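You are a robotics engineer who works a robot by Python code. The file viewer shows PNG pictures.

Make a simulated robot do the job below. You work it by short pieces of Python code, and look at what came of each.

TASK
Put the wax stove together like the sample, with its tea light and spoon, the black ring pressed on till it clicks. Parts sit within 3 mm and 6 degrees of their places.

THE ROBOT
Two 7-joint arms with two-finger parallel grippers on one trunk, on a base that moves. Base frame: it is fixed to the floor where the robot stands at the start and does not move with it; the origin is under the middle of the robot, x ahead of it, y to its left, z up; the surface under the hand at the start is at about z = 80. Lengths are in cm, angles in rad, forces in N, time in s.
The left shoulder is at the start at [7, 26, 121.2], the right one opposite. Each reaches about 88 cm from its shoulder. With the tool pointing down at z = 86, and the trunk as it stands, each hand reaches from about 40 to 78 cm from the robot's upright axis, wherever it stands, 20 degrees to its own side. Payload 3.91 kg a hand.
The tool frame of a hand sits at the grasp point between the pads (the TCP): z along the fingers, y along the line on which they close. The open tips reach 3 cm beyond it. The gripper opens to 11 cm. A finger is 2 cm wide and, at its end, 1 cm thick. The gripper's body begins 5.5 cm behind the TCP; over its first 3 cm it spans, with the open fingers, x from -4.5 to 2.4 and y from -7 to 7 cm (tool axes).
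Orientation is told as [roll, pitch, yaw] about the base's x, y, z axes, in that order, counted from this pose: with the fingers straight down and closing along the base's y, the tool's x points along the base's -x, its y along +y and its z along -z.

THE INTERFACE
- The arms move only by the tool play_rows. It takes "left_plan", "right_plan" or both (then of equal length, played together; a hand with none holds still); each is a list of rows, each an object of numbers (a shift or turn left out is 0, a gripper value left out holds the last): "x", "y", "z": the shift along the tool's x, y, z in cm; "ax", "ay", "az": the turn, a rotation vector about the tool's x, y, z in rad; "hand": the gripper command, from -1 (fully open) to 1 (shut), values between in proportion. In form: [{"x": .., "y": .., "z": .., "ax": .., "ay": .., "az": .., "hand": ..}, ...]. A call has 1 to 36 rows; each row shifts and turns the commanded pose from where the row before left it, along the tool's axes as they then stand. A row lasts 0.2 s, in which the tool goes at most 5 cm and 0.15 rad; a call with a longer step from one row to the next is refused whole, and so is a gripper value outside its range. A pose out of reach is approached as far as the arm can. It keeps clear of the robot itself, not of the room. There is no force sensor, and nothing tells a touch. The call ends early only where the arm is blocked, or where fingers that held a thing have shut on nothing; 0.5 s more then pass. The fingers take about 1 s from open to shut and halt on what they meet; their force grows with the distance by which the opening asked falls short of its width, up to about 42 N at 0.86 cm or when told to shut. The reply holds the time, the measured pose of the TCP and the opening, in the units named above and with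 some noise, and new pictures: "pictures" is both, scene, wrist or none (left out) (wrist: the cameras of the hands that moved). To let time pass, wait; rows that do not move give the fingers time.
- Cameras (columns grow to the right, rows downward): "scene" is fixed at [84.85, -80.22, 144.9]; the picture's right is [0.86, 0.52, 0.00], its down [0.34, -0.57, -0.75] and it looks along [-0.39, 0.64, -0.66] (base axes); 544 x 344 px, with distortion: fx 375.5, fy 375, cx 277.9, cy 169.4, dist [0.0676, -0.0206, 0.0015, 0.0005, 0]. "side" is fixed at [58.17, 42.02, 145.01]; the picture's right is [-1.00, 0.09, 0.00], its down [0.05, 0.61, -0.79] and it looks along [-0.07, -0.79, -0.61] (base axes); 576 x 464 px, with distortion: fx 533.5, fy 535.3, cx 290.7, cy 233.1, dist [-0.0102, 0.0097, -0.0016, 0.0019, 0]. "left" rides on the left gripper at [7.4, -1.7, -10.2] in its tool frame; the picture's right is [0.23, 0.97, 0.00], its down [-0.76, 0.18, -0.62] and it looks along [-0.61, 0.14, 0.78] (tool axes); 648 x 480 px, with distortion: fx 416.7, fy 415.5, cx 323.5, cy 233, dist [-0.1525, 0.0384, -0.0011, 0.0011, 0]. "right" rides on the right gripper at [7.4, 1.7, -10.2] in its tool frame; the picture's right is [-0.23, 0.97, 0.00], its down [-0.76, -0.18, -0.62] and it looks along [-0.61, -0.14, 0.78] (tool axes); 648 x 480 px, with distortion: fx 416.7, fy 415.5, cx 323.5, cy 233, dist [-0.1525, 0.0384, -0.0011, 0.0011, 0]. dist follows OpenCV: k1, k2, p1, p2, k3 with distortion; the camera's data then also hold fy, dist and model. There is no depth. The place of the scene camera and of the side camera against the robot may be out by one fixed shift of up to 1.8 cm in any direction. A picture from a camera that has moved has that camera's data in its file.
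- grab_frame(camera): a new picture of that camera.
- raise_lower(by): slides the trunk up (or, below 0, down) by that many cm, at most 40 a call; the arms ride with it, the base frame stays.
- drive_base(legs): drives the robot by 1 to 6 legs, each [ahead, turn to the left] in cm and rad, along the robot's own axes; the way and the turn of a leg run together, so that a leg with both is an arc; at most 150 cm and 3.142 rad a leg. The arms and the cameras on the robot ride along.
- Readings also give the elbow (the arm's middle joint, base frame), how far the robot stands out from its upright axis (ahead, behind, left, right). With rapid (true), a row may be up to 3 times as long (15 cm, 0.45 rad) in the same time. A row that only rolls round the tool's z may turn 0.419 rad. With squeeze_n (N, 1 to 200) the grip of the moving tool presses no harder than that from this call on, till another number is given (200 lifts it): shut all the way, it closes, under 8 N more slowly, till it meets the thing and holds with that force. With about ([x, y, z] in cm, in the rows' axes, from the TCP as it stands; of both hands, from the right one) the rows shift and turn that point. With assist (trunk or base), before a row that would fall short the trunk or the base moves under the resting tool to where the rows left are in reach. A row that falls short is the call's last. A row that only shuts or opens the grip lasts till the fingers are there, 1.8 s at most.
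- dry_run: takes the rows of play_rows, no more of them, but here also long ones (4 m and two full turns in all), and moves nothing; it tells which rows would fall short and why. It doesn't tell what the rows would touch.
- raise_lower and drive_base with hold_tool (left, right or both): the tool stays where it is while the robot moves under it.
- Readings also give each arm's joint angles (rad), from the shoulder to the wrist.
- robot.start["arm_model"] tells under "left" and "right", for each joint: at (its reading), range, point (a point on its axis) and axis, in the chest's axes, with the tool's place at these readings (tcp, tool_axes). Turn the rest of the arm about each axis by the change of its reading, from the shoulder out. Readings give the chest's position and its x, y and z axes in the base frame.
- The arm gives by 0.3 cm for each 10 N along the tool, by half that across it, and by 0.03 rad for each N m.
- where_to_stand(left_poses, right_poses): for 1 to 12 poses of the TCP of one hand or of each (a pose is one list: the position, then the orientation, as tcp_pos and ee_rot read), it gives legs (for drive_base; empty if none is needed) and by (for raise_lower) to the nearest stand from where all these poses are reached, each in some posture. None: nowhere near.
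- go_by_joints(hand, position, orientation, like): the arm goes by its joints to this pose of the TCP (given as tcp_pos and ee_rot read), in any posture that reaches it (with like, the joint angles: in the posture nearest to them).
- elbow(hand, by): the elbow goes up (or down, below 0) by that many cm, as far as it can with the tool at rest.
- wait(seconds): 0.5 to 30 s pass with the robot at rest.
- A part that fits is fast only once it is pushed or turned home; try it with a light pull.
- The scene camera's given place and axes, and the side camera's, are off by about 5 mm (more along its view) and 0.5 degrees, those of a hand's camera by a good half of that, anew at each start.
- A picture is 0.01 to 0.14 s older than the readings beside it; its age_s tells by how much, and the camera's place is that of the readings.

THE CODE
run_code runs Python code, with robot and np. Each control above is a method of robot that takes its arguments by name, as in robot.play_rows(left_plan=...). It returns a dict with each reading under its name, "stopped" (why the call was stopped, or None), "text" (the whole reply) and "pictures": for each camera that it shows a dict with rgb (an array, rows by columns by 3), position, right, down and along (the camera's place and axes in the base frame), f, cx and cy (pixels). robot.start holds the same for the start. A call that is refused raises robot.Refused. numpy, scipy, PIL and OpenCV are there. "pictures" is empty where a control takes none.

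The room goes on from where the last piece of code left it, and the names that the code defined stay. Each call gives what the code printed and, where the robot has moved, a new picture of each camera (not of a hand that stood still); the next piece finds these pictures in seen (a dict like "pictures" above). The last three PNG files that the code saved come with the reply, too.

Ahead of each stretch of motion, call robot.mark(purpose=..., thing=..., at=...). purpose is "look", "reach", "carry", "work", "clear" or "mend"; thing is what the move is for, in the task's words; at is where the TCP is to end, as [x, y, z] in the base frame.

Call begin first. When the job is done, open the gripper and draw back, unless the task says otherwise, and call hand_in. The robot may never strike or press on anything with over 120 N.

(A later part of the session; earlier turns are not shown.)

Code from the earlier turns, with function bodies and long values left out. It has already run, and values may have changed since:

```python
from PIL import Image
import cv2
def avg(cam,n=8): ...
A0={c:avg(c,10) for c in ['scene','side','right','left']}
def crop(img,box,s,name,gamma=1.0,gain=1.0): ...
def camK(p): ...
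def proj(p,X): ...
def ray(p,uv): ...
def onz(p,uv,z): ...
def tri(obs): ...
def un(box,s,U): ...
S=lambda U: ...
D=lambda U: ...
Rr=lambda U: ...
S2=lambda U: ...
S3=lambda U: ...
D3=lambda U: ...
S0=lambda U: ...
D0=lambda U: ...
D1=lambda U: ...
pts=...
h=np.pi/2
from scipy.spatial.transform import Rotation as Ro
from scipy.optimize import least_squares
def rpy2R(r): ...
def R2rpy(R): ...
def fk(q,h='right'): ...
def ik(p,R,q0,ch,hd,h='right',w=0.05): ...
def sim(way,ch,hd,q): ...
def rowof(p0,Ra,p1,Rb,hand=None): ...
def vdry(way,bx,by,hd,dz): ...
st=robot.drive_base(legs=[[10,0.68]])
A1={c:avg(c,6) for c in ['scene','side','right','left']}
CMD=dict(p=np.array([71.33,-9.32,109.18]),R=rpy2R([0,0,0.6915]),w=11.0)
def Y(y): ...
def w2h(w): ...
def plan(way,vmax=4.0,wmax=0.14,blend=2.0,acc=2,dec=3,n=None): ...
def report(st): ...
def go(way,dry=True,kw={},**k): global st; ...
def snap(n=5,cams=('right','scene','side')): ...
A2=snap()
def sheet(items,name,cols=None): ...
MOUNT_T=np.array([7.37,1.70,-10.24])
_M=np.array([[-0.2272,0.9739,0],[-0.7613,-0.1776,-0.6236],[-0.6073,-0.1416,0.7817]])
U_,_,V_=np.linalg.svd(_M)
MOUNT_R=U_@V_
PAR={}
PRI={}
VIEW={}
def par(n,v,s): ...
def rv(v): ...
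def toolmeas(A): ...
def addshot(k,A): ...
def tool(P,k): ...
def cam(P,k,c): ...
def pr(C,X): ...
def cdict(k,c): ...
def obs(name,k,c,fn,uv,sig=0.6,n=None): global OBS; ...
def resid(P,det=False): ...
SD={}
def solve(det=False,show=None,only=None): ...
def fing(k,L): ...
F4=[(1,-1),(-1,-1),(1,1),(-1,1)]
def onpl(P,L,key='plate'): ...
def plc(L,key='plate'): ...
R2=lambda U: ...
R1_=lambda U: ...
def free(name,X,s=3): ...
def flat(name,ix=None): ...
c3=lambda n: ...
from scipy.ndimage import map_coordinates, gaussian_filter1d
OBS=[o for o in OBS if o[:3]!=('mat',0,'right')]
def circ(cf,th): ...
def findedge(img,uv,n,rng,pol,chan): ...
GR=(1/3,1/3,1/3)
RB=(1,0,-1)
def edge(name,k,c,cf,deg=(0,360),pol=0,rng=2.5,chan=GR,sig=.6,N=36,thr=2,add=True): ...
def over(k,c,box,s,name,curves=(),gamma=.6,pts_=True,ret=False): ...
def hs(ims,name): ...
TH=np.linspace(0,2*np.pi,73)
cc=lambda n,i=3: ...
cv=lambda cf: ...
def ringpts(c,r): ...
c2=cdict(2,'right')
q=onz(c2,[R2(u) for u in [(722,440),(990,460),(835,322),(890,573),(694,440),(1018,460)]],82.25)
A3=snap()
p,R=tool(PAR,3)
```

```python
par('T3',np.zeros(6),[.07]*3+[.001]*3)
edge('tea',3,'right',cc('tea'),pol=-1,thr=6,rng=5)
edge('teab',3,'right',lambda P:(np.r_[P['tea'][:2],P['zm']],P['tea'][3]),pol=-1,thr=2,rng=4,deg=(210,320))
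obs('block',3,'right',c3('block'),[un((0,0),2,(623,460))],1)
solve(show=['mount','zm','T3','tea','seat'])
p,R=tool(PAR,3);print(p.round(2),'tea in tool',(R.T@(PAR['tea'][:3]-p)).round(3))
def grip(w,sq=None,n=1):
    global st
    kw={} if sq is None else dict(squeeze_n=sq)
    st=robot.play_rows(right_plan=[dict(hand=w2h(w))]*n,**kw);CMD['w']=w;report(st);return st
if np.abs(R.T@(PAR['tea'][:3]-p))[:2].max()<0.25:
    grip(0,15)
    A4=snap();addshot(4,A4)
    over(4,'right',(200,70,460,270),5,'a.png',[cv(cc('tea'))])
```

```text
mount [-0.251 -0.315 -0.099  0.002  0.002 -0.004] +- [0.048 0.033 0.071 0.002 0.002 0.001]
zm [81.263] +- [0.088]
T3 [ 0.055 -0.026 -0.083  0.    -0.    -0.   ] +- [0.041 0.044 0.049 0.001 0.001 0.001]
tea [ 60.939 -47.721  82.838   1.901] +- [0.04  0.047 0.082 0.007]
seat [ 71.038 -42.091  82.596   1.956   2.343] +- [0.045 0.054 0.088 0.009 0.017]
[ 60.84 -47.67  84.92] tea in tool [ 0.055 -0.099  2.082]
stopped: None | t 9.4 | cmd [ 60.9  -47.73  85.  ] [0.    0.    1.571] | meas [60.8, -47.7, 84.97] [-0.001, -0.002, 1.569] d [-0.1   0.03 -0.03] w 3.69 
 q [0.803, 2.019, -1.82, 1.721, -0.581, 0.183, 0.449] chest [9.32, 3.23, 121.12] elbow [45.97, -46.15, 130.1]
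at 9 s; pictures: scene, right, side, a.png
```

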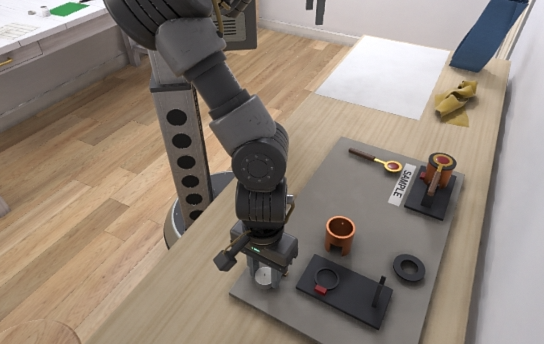

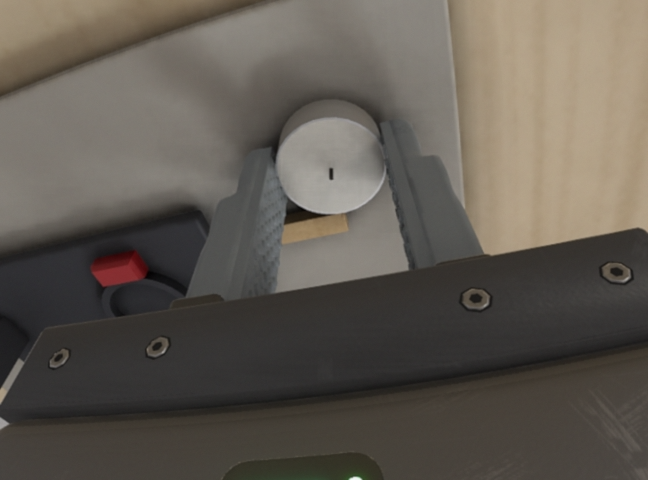

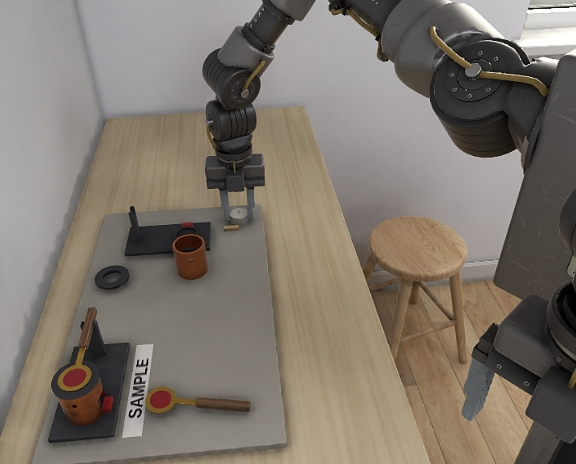

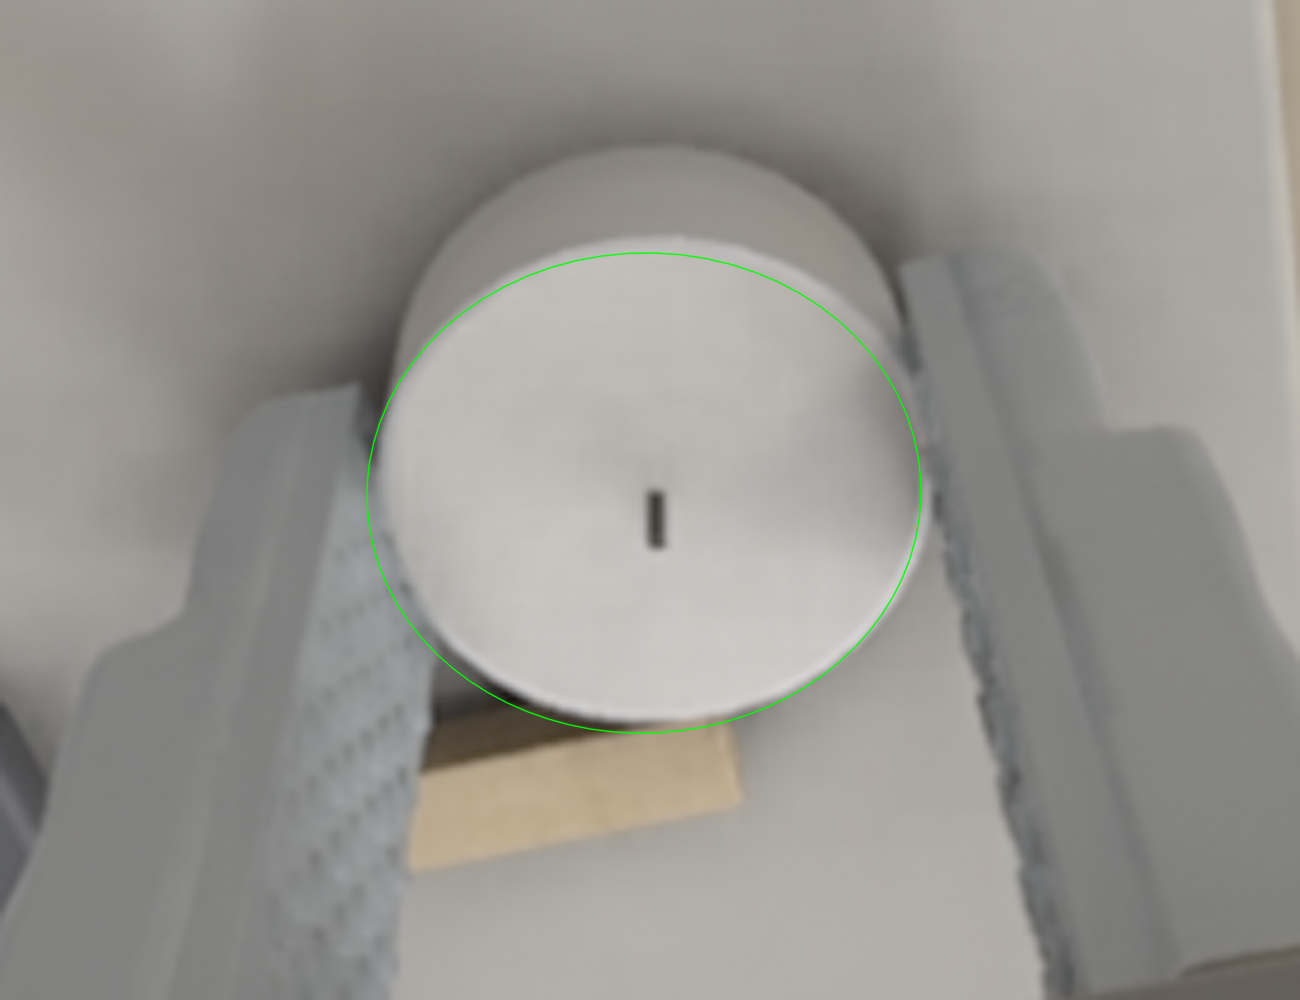

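```python
def held(n,k,dz=0,r=None):
    def f(P):
        p,R=tool(P,k);v=P[n];Rh=R@rv([v[3],v[4],0])@np.diag([-1,1,-1.])@rv([0,0,-R2rpy(VIEW[k]['R'])[2]])
        d=dz(P) if callable(dz) else dz
        return p+R@v[:3]+Rh@[0,0,d],r(P),Rh
    return f
par('htea',[0.1,0,2.08,0,0],[.3,.3,.1,.002,.01])
rt_=lambda P:P['tea'][3];ht_=lambda P:P['zm'][0]-P['tea'][2]
edge('htea',4,'right',held('htea',4,0,rt_),pol=-1,thr=6,rng=4);edge('hteab',4,'right',held('htea',4,ht_,rt_),pol=-1,thr=2,rng=4,deg=(210,330))
solve(only=['htea'])
tgt=PAR['seat'][:2]-(Y(h)@PAR['htea'][:3])[:2];print(tgt)
robot.mark(purpose='carry',thing='tea light',at=[float(tgt[0]),float(tgt[1]),85.7])
go([([60.9,-47.73,88.3],None,None),([tgt[0],tgt[1],88.3],None,None),([tgt[0],tgt[1],86.9],None,None)],vmax=3.0,blend=[2.5,2.0])
A5=snap();addshot(5,A5);p,R=tool(PAR,5);print(p.round(2),R2rpy(R).round(4))
over(5,'right',(130,40,480,300),4,'a.png',[cv(held('htea',5,0,rt_)),cv(cc('seat')),cv(cc('seat',4)),plc([(-1,1),(-1,0),(-1,-1),(-.5,-1),(0,-1),(.5,-1),(1,-1)])(PAR)],gamma=.45)
```

```text
htea [ 0.071 -0.004  2.149 -0.     0.001] +- [0.011 0.005 0.024 0.002 0.005]
[ 71.033946   -42.01924475]
8 rows
stopped: None | t 11.6 | cmd [ 71.03 -42.02  86.9 ] [0.    0.    1.571] | meas [70.83, -41.96, 86.76] [0.001, -0.002, 1.569] d [-0.2   0.06 -0.14] w 3.69 
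 q [0.679, 1.852, -1.405, 1.567, -0.866, 0.223, 0.511] chest [9.34, 3.21, 121.12] elbow [51.66, -43.6, 127.31]
[ 70.91 -42.01  86.78] [ 0.0016 -0.0019  1.5693]
at 12 s; pictures: scene, right, side, a.png
```

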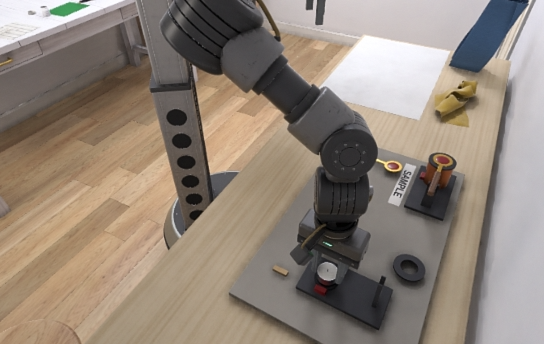

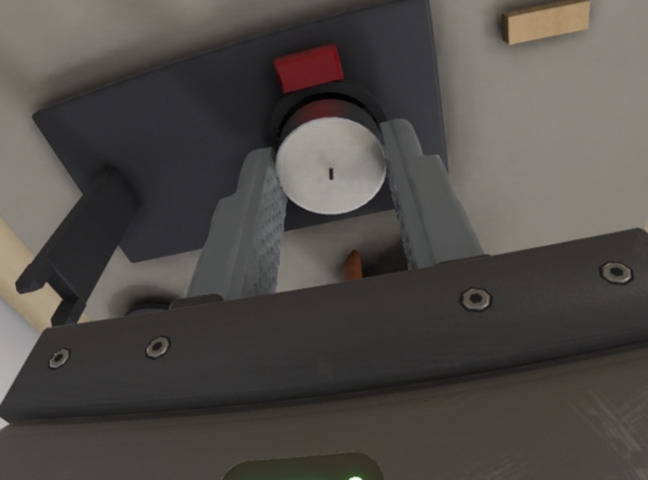

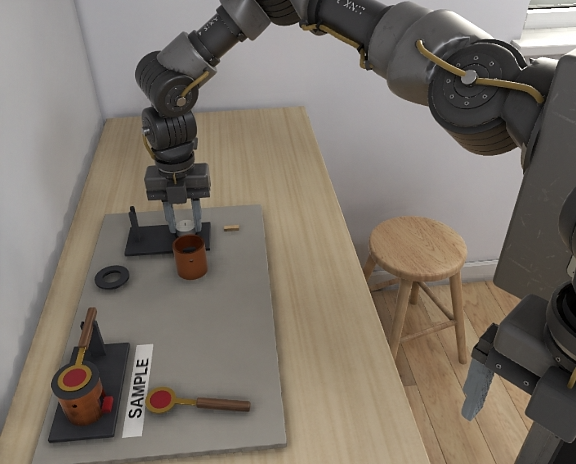

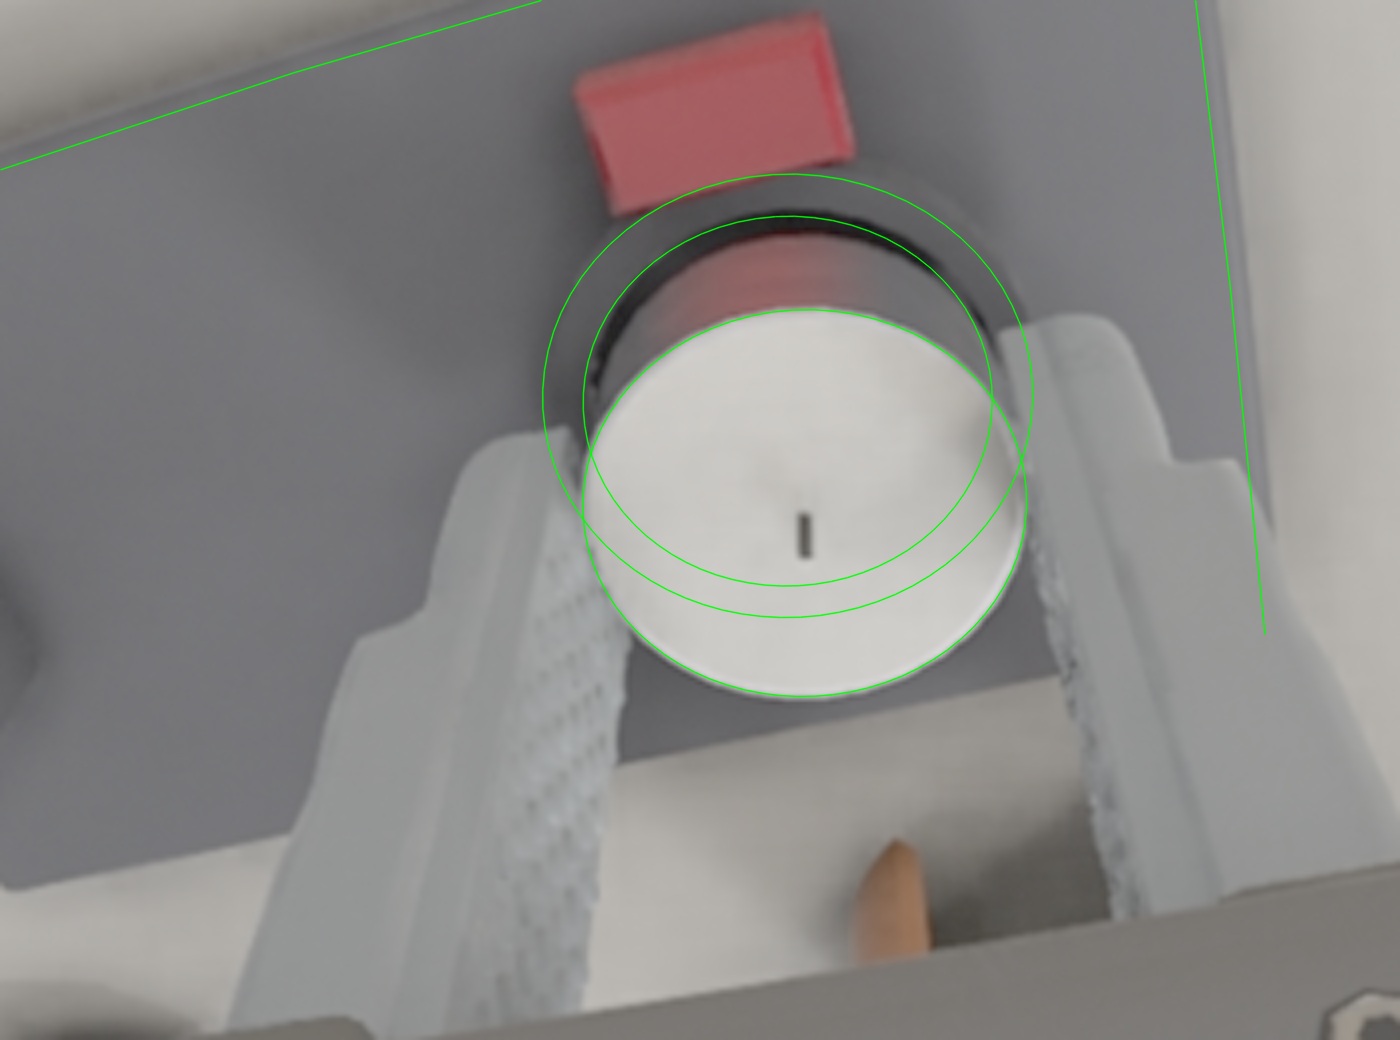

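```python
def lin(lf_,t):
    def f(P):
        a,b=lf_(P);return a+(b-a)*t[:,None]
    return f
def ledge(name,k,c,lf_,span=(.05,.95),N=10,rng=3,chan=GR,sig=.6,thr=3,pol=0):
    spans=[span] if np.isscalar(span[0]) else span
    t=np.concatenate([np.linspace(a,b,max(2,int(round(N*(b-a))))) for a,b in spans]);C=cam(PAR,k,c)
    uv=pr(C,lin(lf_,t)(PAR));tg=pr(C,lin(lf_,t+1e-3)(PAR))-uv;n=np.c_[tg[:,1],-tg[:,0]];n/=np.linalg.norm(n,axis=1,keepdims=True)
    q,s,ok=findedge(VIEW[k]['A'][c]['rgb'],uv,n,rng,pol,chan);ok&=s>thr
    if ok.sum()==0: print('no edge',name,k,c);return
    obs(name,k,c,lin(lf_,t[ok]),q[ok],sig,n[ok])
for k in (4,5): par('T%d'%k,np.zeros(6),[.07]*3+[.001]*3)
par('lugd',[-3.55,-2.83,1.0,0.45,0.9],[.3,.3,.3,.3,.3])
def lugc(L): return lambda P:onpl(P,[[P['lugd'][0]+a*P['lugd'][2],P['lugd'][1]+b*P['lugd'][3],z*P['lugd'][4]] for a,b,z in L])
RG=(1,-1,0)
for it in range(2):
    edge('htea',5,'right',held('htea',5,0,rt_),pol=-1,thr=6,rng=3);edge('hteab',5,'right',held('htea',5,ht_,rt_),pol=-1,thr=2,rng=2.5,deg=(225,325))
    edge('htea',5,'scene',held('htea',5,0,rt_),pol=-1,thr=10,rng=2,deg=[(30,130),(200,330)])
    edge('seat',5,'right',cc('seat',3),pol=1,deg=(215,335),thr=1,rng=4,N=60)
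    edge('seat',4,'right',cc('seat',3),pol=1,deg=(230,330),thr=1,rng=4)
    ledge('pl+y',5,'right',plc([(-1,1),(1,1)]),span=[(.18,.42),(.76,.96)],N=20,rng=4);ledge('pl+x',5,'right',plc([(1,-1),(1,1)]),span=[(.05,.45),(.9,.97)],rng=4,N=14)
    ledge('pl+y',2,'right',plc([(-1,1),(1,1)]),span=[(.03,.3),(.68,.96)],N=20);ledge('pl+x',2,'right',plc([(1,-1),(1,1)]),span=[(.05,.45),(.87,.97)],N=14)
    ledge('pl+y',0,'scene',plc([(-1,1),(1,1)]),span=[(.03,.78)],N=20,rng=2)
    ledge('pl-y',0,'side',plc([(-1,-1),(1,-1)]),span=[(.03,.18),(.4,.85)],N=20,rng=2)
    for k in (2,4,5):
        ledge('lug+y',k,'right',lugc([(-1,1,1),(1,1,1)]),span=(.15,.85),chan=RG,rng=4);ledge('lug+x',k,'right',lugc([(1,-1,1),(1,1,1)]),span=(.2,.8),N=6,chan=RG,rng=4)
        ledge('lug-x',k,'right',lugc([(-1,-1,0),(-1,1,0)]),span=(.2,.7),N=6,chan=RG,rng=4);ledge('lug-y',k,'right',lugc([(-1,-1,0),(1,-1,0)]),span=(.15,.85),chan=RG,rng=4)
    solve(show=['mount','zm','pdim','plate','lugd','T4','T5','tea','htea','seat','body'] if it else [])
def rs(k):
    for name,kk,c,fn,uv,sig,n in OBS:
        if kk==k:
            e=pr(cam(PAR,k,c),fn(PAR))-uv;e=e.ravel() if n is None else (e*n).sum(1);print(f'  {name} {c} n={len(uv)} rms={np.sqrt((e**2).mean()):.2f} mean={e.mean():.2f}')
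rs(5)
b=held('htea',5,ht_,rt_)(PAR)[0];print('tea bottom',b.round(3),'seat',PAR['seat'][:3].round(3),'tool',tool(PAR,5)[0].round(3))
over(5,'right',(230,30,430,230),6,'a.png',[cv(held('htea',5,ht_,rt_)),cv(cc('seat')),cv(cc('seat',4)),lugc([(-1,-1,1),(1,-1,1),(1,1,1),(-1,1,1),(-1,-1,1)])(PAR)],gamma=.45)
crop(A5['right']['rgb'],(0,150,160,335),6,'b.png',.4)
```

```text
no edge lug-y 5 right
mount [-0.241 -0.299 -0.108  0.001  0.003 -0.004] +- [0.044 0.029 0.06  0.001 0.001 0.001]
zm [81.27] +- [0.07]
pdim [15.776  8.336  0.806] +- [0.039 0.029 0.032]
plate [ 74.534 -42.047   0.017] +- [0.042 0.049 0.002]
lugd [-3.529 -2.86   1.052  0.534  0.797] +- [0.021 0.017 0.009 0.008 0.03 ]
T4 [-0.055  0.012  0.037  0.    -0.     0.   ] +- [0.048 0.045 0.052 0.001 0.001 0.001]
T5 [ 0.083  0.044 -0.012  0.    -0.    -0.   ] +- [0.035 0.036 0.04  0.001 0.001 0.001]
tea [ 60.938 -47.743  82.869   1.898] +- [0.034 0.042 0.067 0.006]
htea [ 0.089  0.002  2.116 -0.    -0.004] +- [0.038 0.012 0.06  0.002 0.004]
seat [ 71.039 -42.099  82.577   1.955   2.351] +- [0.036 0.047 0.07  0.008 0.016]
body [ 69.502 -33.133  87.134   2.804   2.381] +- [0.035 0.047 0.064 0.012 0.01 ]
  htea right n=35 rms=0.46 mean=0.02
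  hteab right n=10 rms=0.26 mean=-0.26
  htea scene n=23 rms=0.39 mean=-0.18
  seat right n=20 rms=0.19 mean=0.11
  pl+y right n=9 rms=0.11 mean=0.05
  pl+x right n=8 rms=0.08 mean=0.01
  lug+y right n=7 rms=0.19 mean=0.15
  lug+x right n=4 rms=0.27 mean=0.13
  lug-x right n=3 rms=0.20 mean=-0.19
  lug-y right n=7 rms=0.16 mean=0.13
tea bottom [ 70.986 -42.045  83.051] seat [ 71.039 -42.099  82.577] tool [ 70.994 -41.971  86.765]
at 12 s; pictures: a.png, b.png
```

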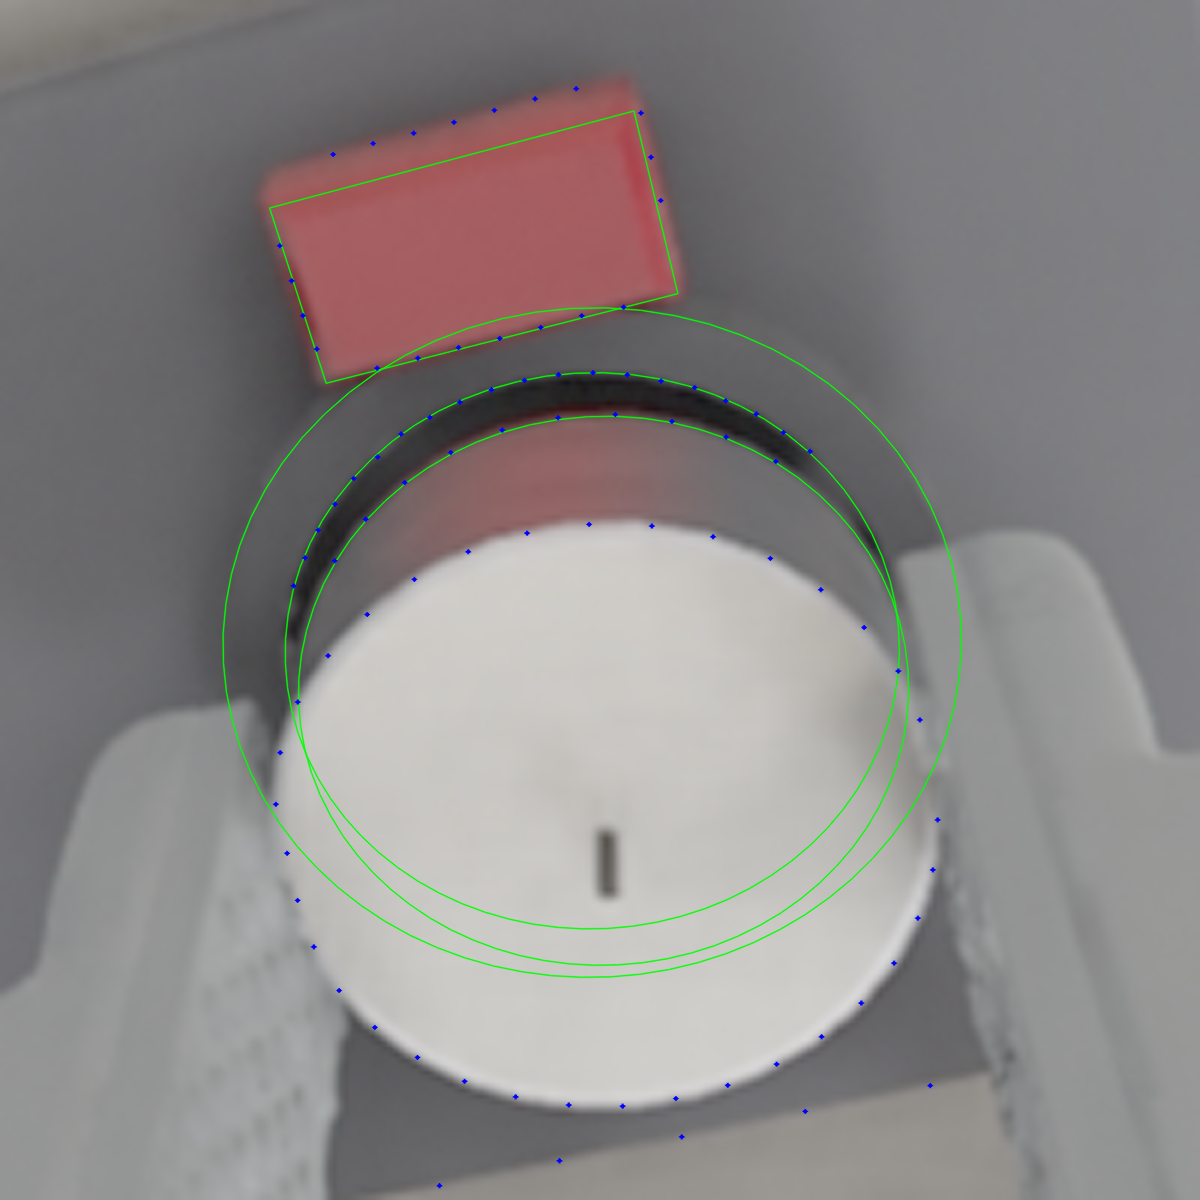

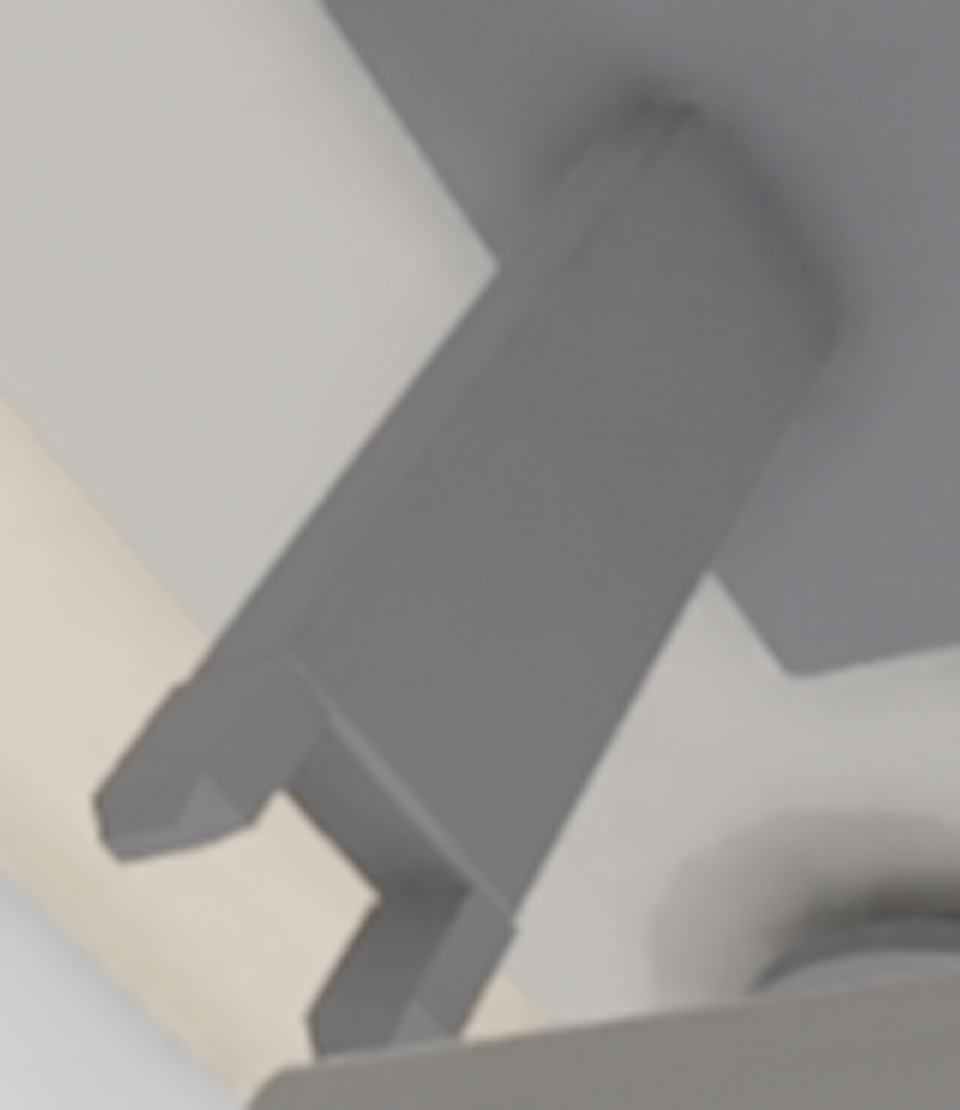

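```python
c=CMD['p']+[0.053,-0.05,0]
go([(c+[0,0,-0.25],None,None),(c+[0,0,-0.97],None,None)],vmax=0.3,blend=0.05,acc=1,dec=1)
A6=snap();addshot(6,A6);par('T6',np.zeros(6),[.07]*3+[.001]*3)
def plateobs(k,sy=[(.18,.42),(.76,.96)],sx=[(.05,.45),(.9,.97)],lug=True,rng=4):
    if sy: ledge('pl+y',k,'right',plc([(-1,1),(1,1)]),span=sy,N=20,rng=rng,thr=6)
    if sx: ledge('pl+x',k,'right',plc([(1,-1),(1,1)]),span=sx,rng=rng,N=14,thr=6)
    if lug:
        ledge('lug+y',k,'right',lugc([(-1,1,1),(1,1,1)]),span=(.15,.85),chan=RG,rng=rng);ledge('lug+x',k,'right',lugc([(1,-1,1),(1,1,1)]),span=(.2,.8),N=6,chan=RG,rng=rng)
        ledge('lug-x',k,'right',lugc([(-1,-1,0),(-1,1,0)]),span=(.2,.7),N=6,chan=RG,rng=rng);ledge('lug-y',k,'right',lugc([(-1,-1,0),(1,-1,0)]),span=(.15,.85),chan=RG,rng=rng)
par('htea6',PAR['htea'],[.3,.3,.3,.002,.02])
for it in range(2):
    plateobs(6);edge('htea',6,'right',held('htea6',6,0,rt_),pol=-1,thr=6,rng=3);edge('htea',6,'scene',held('htea6',6,0,rt_),pol=-1,thr=10,rng=2,deg=[(30,130),(200,330)])
    solve(only=['T6','htea6'],show=None if it else [])
rs(6)
b=held('htea6',6,ht_,rt_)(PAR)[0];print('tea bottom',b.round(3),'seat',PAR['seat'][:3].round(3),'plate top',PAR['zm']+PAR['pdim'][2],'tool',tool(PAR,6)[0].round(3))
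over(6,'right',(230,30,430,230),6,'a.png',[cv(cc('seat'))],gamma=.45)
```

```text
4 rows
stopped: None | t 12.5 | cmd [ 71.09 -42.07  85.93] [0.    0.    1.571] | meas [70.95, -42.04, 86.0] [-0.001, -0.002, 1.569] d [-0.14  0.03  0.07] w 3.69 
 q [0.675, 1.836, -1.422, 1.553, -0.843, 0.222, 0.511] chest [9.2, 3.34, 121.13] elbow [51.89, -43.36, 126.98]
T6 [ 0.028 -0.005 -0.08  -0.     0.    -0.   ] +- [0.009 0.008 0.017 0.001 0.001 0.001]
htea6 [ 0.067  0.     2.155 -0.001 -0.018] +- [0.02  0.007 0.038 0.002 0.009]
  pl+y right n=9 rms=0.14 mean=-0.04
  pl+x right n=8 rms=0.11 mean=0.09
  lug+y right n=7 rms=0.19 mean=0.12
  lug+x right n=4 rms=0.41 mean=-0.24
  lug-x right n=3 rms=0.13 mean=-0.03
  lug-y right n=7 rms=0.14 mean=-0.07
  htea right n=35 rms=0.41 mean=0.05
  htea scene n=23 rms=0.37 mean=-0.11
tea bottom [ 71.068 -41.999  82.193] seat [ 71.039 -42.099  82.577] plate top [82.07587268] tool [ 71.071 -41.972  85.946]
at 13 s; pictures: scene, right, side, a.png
```

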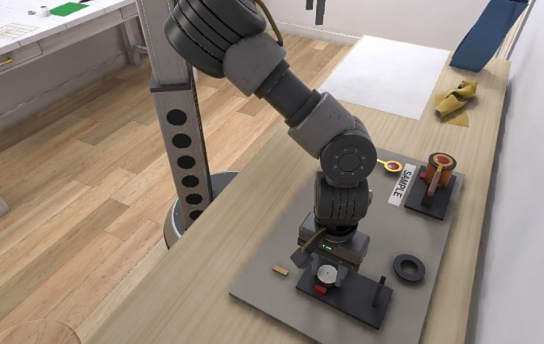

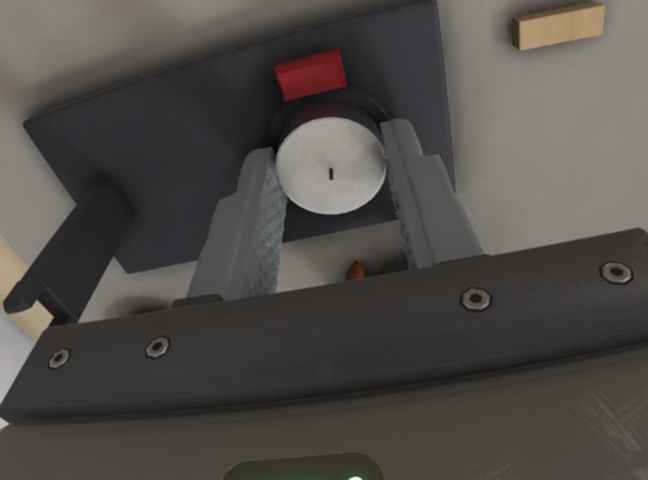

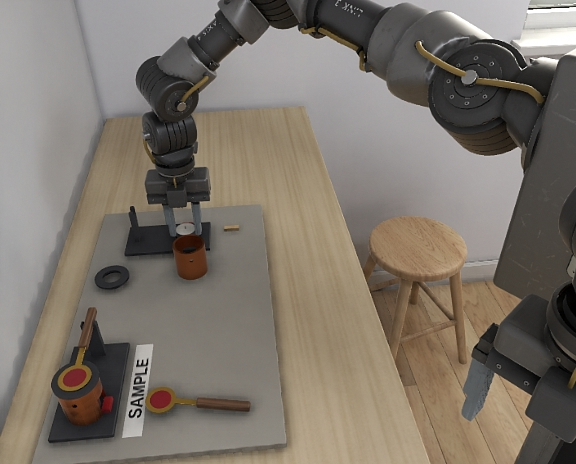

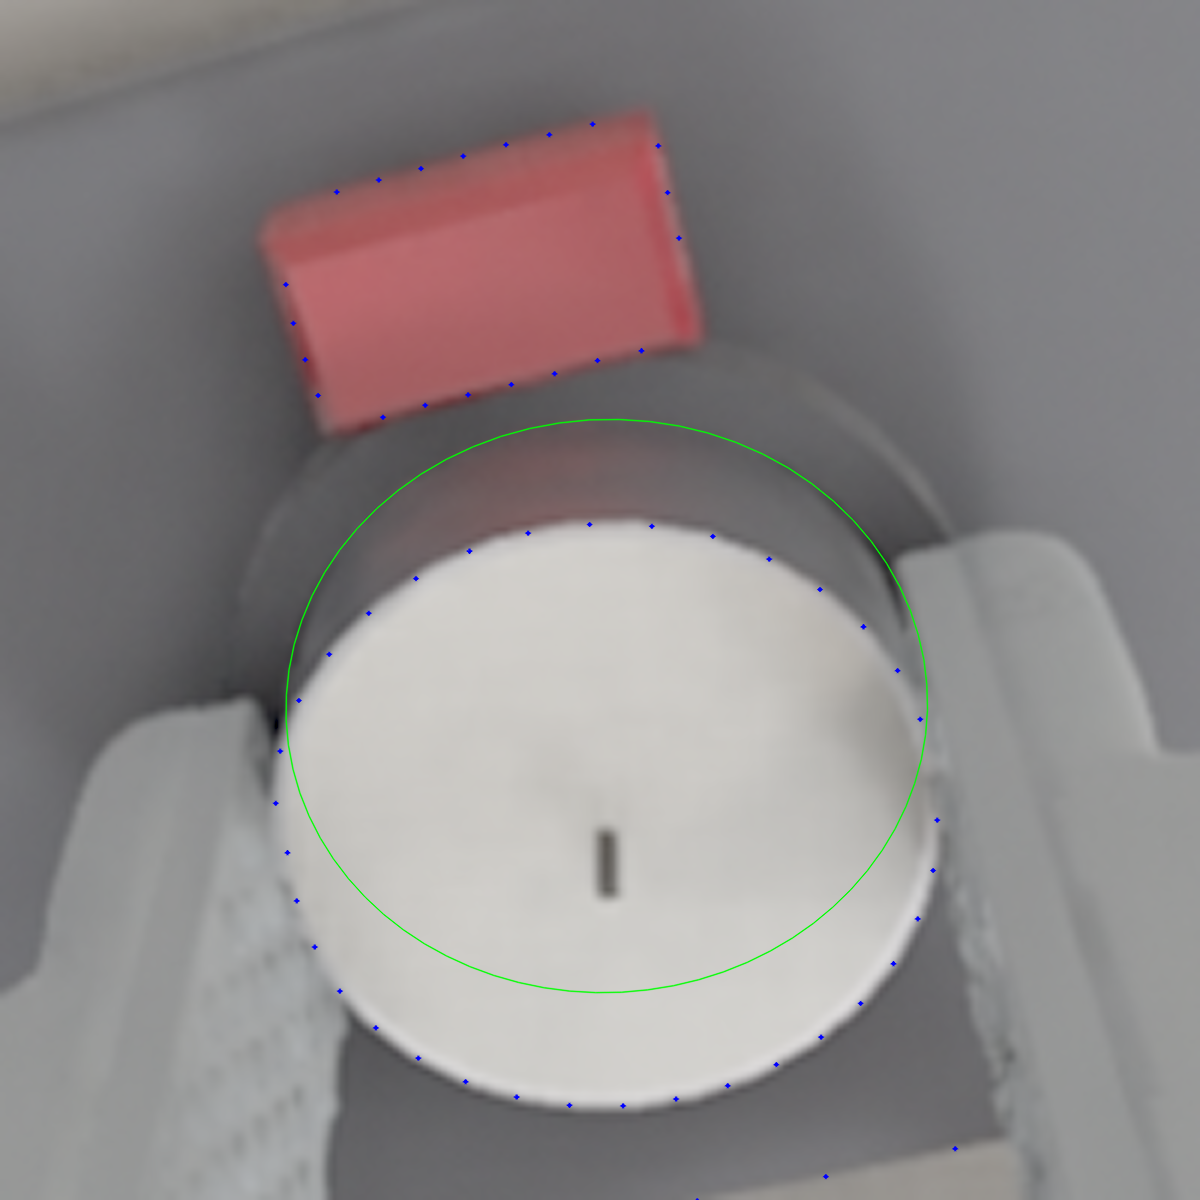

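```python
go([(CMD['p']+[0,-0.01,-0.17],None,None)],vmax=0.3,acc=1,dec=1)
robot.mark(purpose='clear',thing='tea light',at=[71.0,-42.0,92.0])
grip(5.4)
par('win',[-1.3,0.5,2.6],[1,1,1])
def winc(L): return lambda P:np.array([[P['body'][0]+P['body'][3]*np.cos(P['win'][0]+s*P['win'][1]),P['body'][1]+P['body'][3]*np.sin(P['win'][0]+s*P['win'][1]),P['zm'][0]+z*P['win'][2]] for s,z in L])
B2=lambda U:un((230,190),10,U)
obs('win',2,'right',winc([(-1,0),(-1,1),(1,0),(1,1)]),[B2((562,90)),B2((522,337)),B2((262,203)),B2((212,440))],.7)
obs('win',0,'scene',winc([(-1,0),(1,0),(1,1)]),[S((345,379)),S((453,409)),S((458,336))],.8)
obs('win',5,'right',winc([(1,0)]),[un((130,40),4,(897,836))],1)
solve(only=['win']);print(np.degrees(PAR['win'][:2]),'plate yaw',np.degrees(PAR['plate'][2]))
for o in OBS:
    if o[0]=='win': print((pr(cam(PAR,o[1],o[2]),o[3](PAR))-o[4]).round(1).tolist())
A7=snap();addshot(7,A7)
crop(A7['right']['rgb'],(230,30,430,230),6,'a.png',.45)
```

```text
1 rows
stopped: None | t 13.0 | cmd [ 71.09 -42.08  85.76] [0.    0.    1.571] | meas [70.95, -42.04, 85.99] [-0.003, -0.002, 1.569] d [-0.14  0.04  0.23] w 3.69 
 q [0.675, 1.834, -1.422, 1.55, -0.841, 0.222, 0.511] chest [9.03, 3.31, 121.21] elbow [51.89, -43.36, 126.98]
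stopped: None | t 14.0 | cmd [ 71.09 -42.08  85.76] [0.    0.    1.571] | meas [70.96, -41.91, 85.67] [-0.003, -0.001, 1.569] d [-0.13  0.17 -0.09] w 5.39 
 q [0.675, 1.833, -1.429, 1.55, -0.834, 0.218, 0.513] chest [9.08, 3.27, 121.19] elbow [51.94, -43.5, 126.84]
win [-1.411  0.506  3.185] +- [0.01  0.01  0.063]
[-80.8441568   29.01232145] plate yaw 1.000976208743089
[[-0.5, 0.8], [0.4, -0.2], [0.2, -0.1], [-0.1, 0.1]]
[[0.0, 0.0], [-0.4, 0.3], [0.7, -0.2]]
[[0.6, 0.5]]
at 14 s; pictures: scene, right, side, a.png
```

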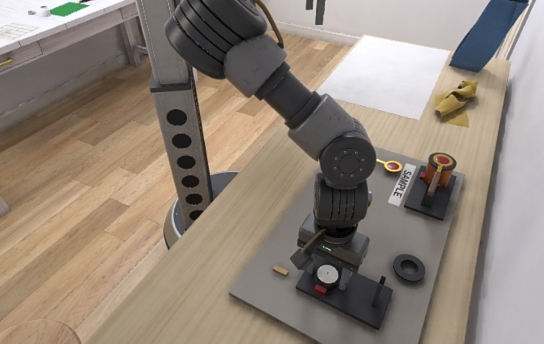

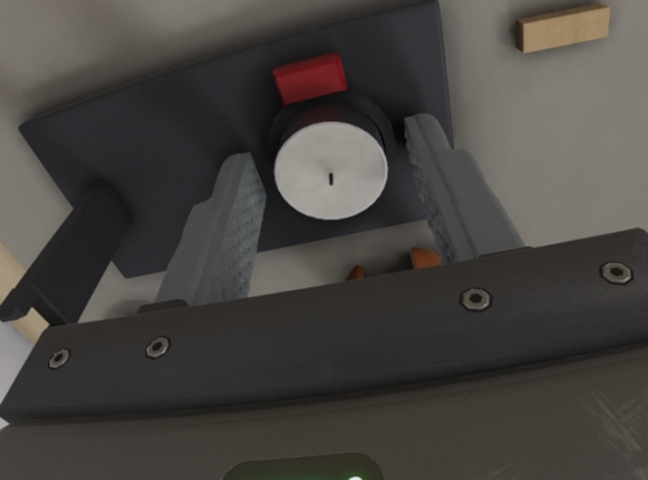

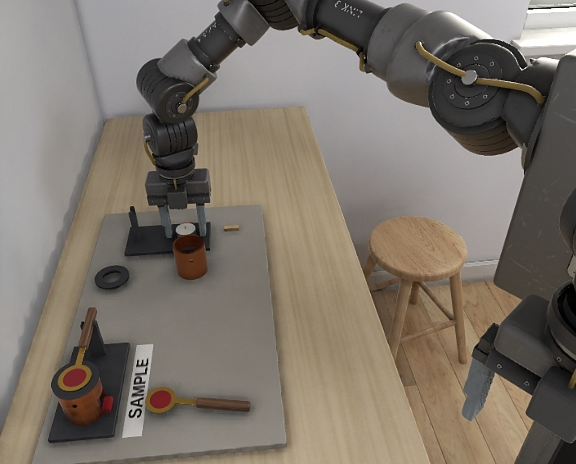

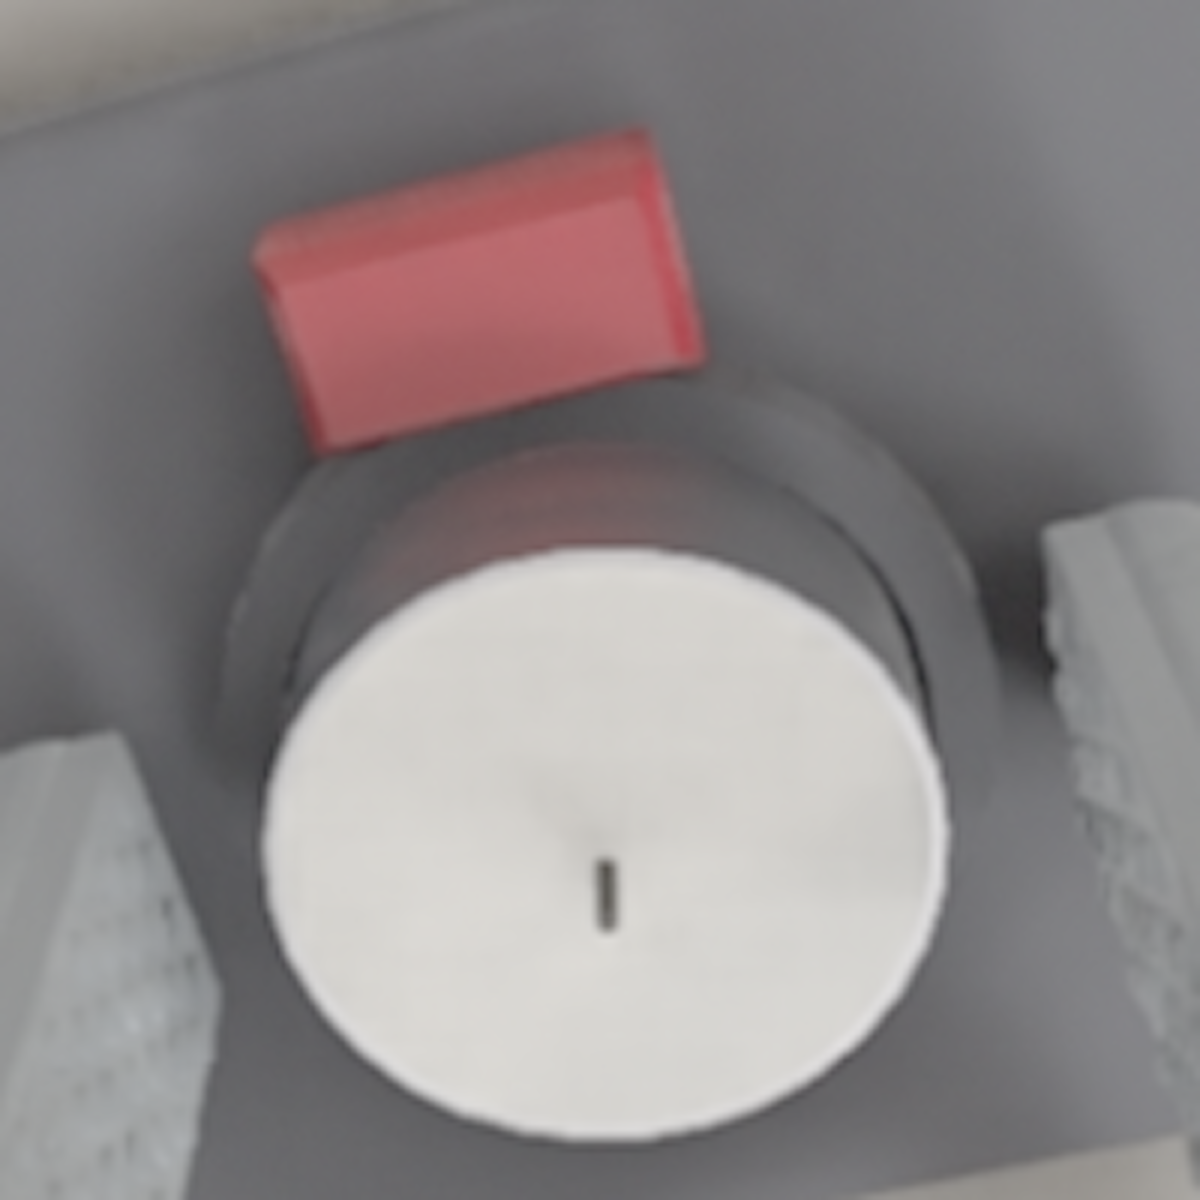

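```python
par('T7',np.zeros(6),[.07]*3+[.001]*3);par('tea2',[71.05,-42.08,83.7],1)
t2=lambda P:(P['tea2'],P['tea'][3])
for it in range(2):
    plateobs(7,sy=[(.16,.42),(.76,.96)],sx=[(.05,.45)]);edge('tea2',7,'right',t2,pol=-1,thr=6,rng=5);edge('tea2',7,'scene',t2,pol=-1,thr=10,rng=2,deg=[(60,330)]);edge('tea2',7,'side',t2,pol=-1,thr=10,rng=2)
    solve(only=['T7','tea2'],show=None if it else [])
rs(7);print('expected top',PAR['tea'][2]+PAR['pdim'][2],tool(PAR,7)[0].round(2))
if abs(PAR['tea2'][2]-PAR['tea'][2]-PAR['pdim'][2])<0.15:
    b=PAR['body'][:2]+[0.03,-0.07];yb=np.pi+PAR['win'][0]
    robot.mark(purpose='reach',thing='copper stove body',at=[float(b[0]),float(b[1]),87.0])
    go([([71.09,-42.08,92.2],None,6.6),([b[0],b[1],92.2],Y(yb),7.6),([b[0],b[1],87.05],None,7.6)],vmax=3.5,blend=[3,2.2])
    A8=snap();addshot(8,A8);par('T8',np.zeros(6),[.07]*3+[.001]*3)
    over(8,'right',(130,20,530,320),3,'a.png',[cv(cc('body')),cv(cc('body',4)),winc([(-1,1),(-1,0),(1,0),(1,1)])(PAR)],gamma=.6)
```

```text
T7 [ 0.04   0.028 -0.081 -0.     0.    -0.   ] +- [0.008 0.008 0.015 0.001 0.001 0.001]
tea2 [ 71.064 -42.067  83.861] +- [0.009 0.011 0.018]
  pl+y right n=7 rms=0.11 mean=-0.00
  pl+x right n=6 rms=0.02 mean=-0.02
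  lug+y right n=7 rms=0.17 mean=0.14
  lug+x right n=4 rms=0.40 mean=-0.06
  lug-x right n=3 rms=0.13 mean=-0.04
  lug-y right n=7 rms=0.21 mean=-0.18
  tea2 right n=36 rms=0.16 mean=-0.10
  tea2 scene n=27 rms=0.31 mean=-0.29
  tea2 side n=36 rms=0.18 mean=0.04
expected top 83.67456115469872 [ 71.06 -41.97  85.61]
at 14 s; pictures: none, as the robot has not moved
```

```python
par('tea2',[71.05,-42.08,83.8,0,0],[1,1,1,.2,.2])
t2=lambda P:(P['tea2'][:3],P['tea'][3],rv([*P['tea2'][3:5],0]))
edge('tea2',7,'right',t2,pol=-1,thr=6,rng=5);edge('tea2',7,'scene',t2,pol=-1,thr=10,rng=2,deg=[(60,330)]);edge('tea2',7,'side',t2,pol=-1,thr=10,rng=2)
solve(show=['mount','zm','pdim','plate','lugd','T3','T4','T5','T6','T7','tea','htea','htea6','tea2','seat','body'])
for k in range(3,8): print(k,tool(PAR,k)[0].round(3))
s=PAR['seat']
cs=[ringpts(s[:3]-[0,0,d],s[3]) for d in (0,.5)]
hs([over(2,'right',(190,105,265,180),10,'',cs,.4,False,True),over(0,'side',(168,218,204,244),16,'',cs,.4,False,True)],'a.png')
for k,c,a in [(2,'right',(30,50)),(2,'right',(85,95)),(0,'side',(255,300)),(0,'scene',(90,130))]:
    g=VIEW[k]['A'][c]['rgb'].mean(2);th=np.radians(np.linspace(*a,9));out=[]
    for d in np.arange(-.3,1.01,.1):
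        uv=pr(cam(PAR,k,c),s[:3]+np.c_[np.cos(th)*s[3],np.sin(th)*s[3],0*th-d]);out.append(map_coordinates(g,[uv[:,1],uv[:,0]],order=3).mean())
    print(k,c,np.round(out))
sheet([(A7['side']['rgb'],(165,210,210,245),14,.7),(A7['scene']['rgb'],(305,255,350,300),14,.7)],'b.png')
```

```text
mount [-0.238 -0.3   -0.111  0.001  0.003 -0.004] +- [0.042 0.028 0.059 0.001 0.001 0.001]
zm [81.284] +- [0.066]
pdim [15.771  8.334  0.823] +- [0.037 0.028 0.03 ]
plate [ 74.528 -42.044   0.018] +- [0.036 0.045 0.002]
lugd [-3.54  -2.864  1.051  0.531  0.799] +- [0.019 0.016 0.006 0.006 0.028]
T3 [ 0.053 -0.043 -0.055 -0.     0.    -0.   ] +- [0.03  0.032 0.04  0.001 0.001 0.001]
T4 [-0.054  0.023  0.046  0.    -0.     0.   ] +- [0.046 0.043 0.051 0.001 0.001 0.001]
T5 [ 0.07   0.042  0.017  0.    -0.    -0.   ] +- [0.028 0.029 0.033 0.001 0.001 0.001]
T6 [ 0.012 -0.007 -0.051 -0.     0.    -0.   ] +- [0.029 0.029 0.033 0.001 0.001 0.001]
T7 [ 0.024  0.023 -0.044 -0.     0.    -0.   ] +- [0.029 0.029 0.032 0.001 0.001 0.001]
tea [ 60.935 -47.741  82.884   1.901] +- [0.031 0.039 0.064 0.005]
htea [ 0.08  -0.001  2.128 -0.    -0.004] +- [0.036 0.012 0.058 0.002 0.004]
htea6 [ 0.057 -0.003  2.17  -0.001 -0.018] +- [0.04  0.013 0.068 0.002 0.009]
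tea2 [ 71.053 -42.056  83.869   0.009   0.001] +- [0.03  0.042 0.064 0.007 0.009]
seat [ 71.03  -42.099  82.603   1.954   2.352] +- [0.03  0.043 0.067 0.008 0.016]
body [ 69.495 -33.136  87.159   2.805   2.381] +- [0.031 0.044 0.061 0.012 0.01 ]
3 [ 60.833 -47.688  84.948]
4 [ 60.781 -47.7    84.995]
5 [ 70.981 -41.973  86.794]
6 [ 71.055 -41.974  85.975]
7 [ 71.04  -41.973  85.65 ]
2 right [95. 95. 95. 95. 96. 95. 93. 90. 85. 80. 74. 69. 64. 60.]
2 right [49. 47. 42. 33. 25. 20. 19. 22. 26. 29. 30. 30. 31. 32.]
0 side [42. 38. 31. 22. 16. 14. 16. 22. 30. 37. 38. 37. 36. 36.]
0 scene [48. 43. 36. 27. 20. 16. 18. 23. 29. 34. 36. 37. 38. 38.]
at 14 s; pictures: a.png, b.png
```

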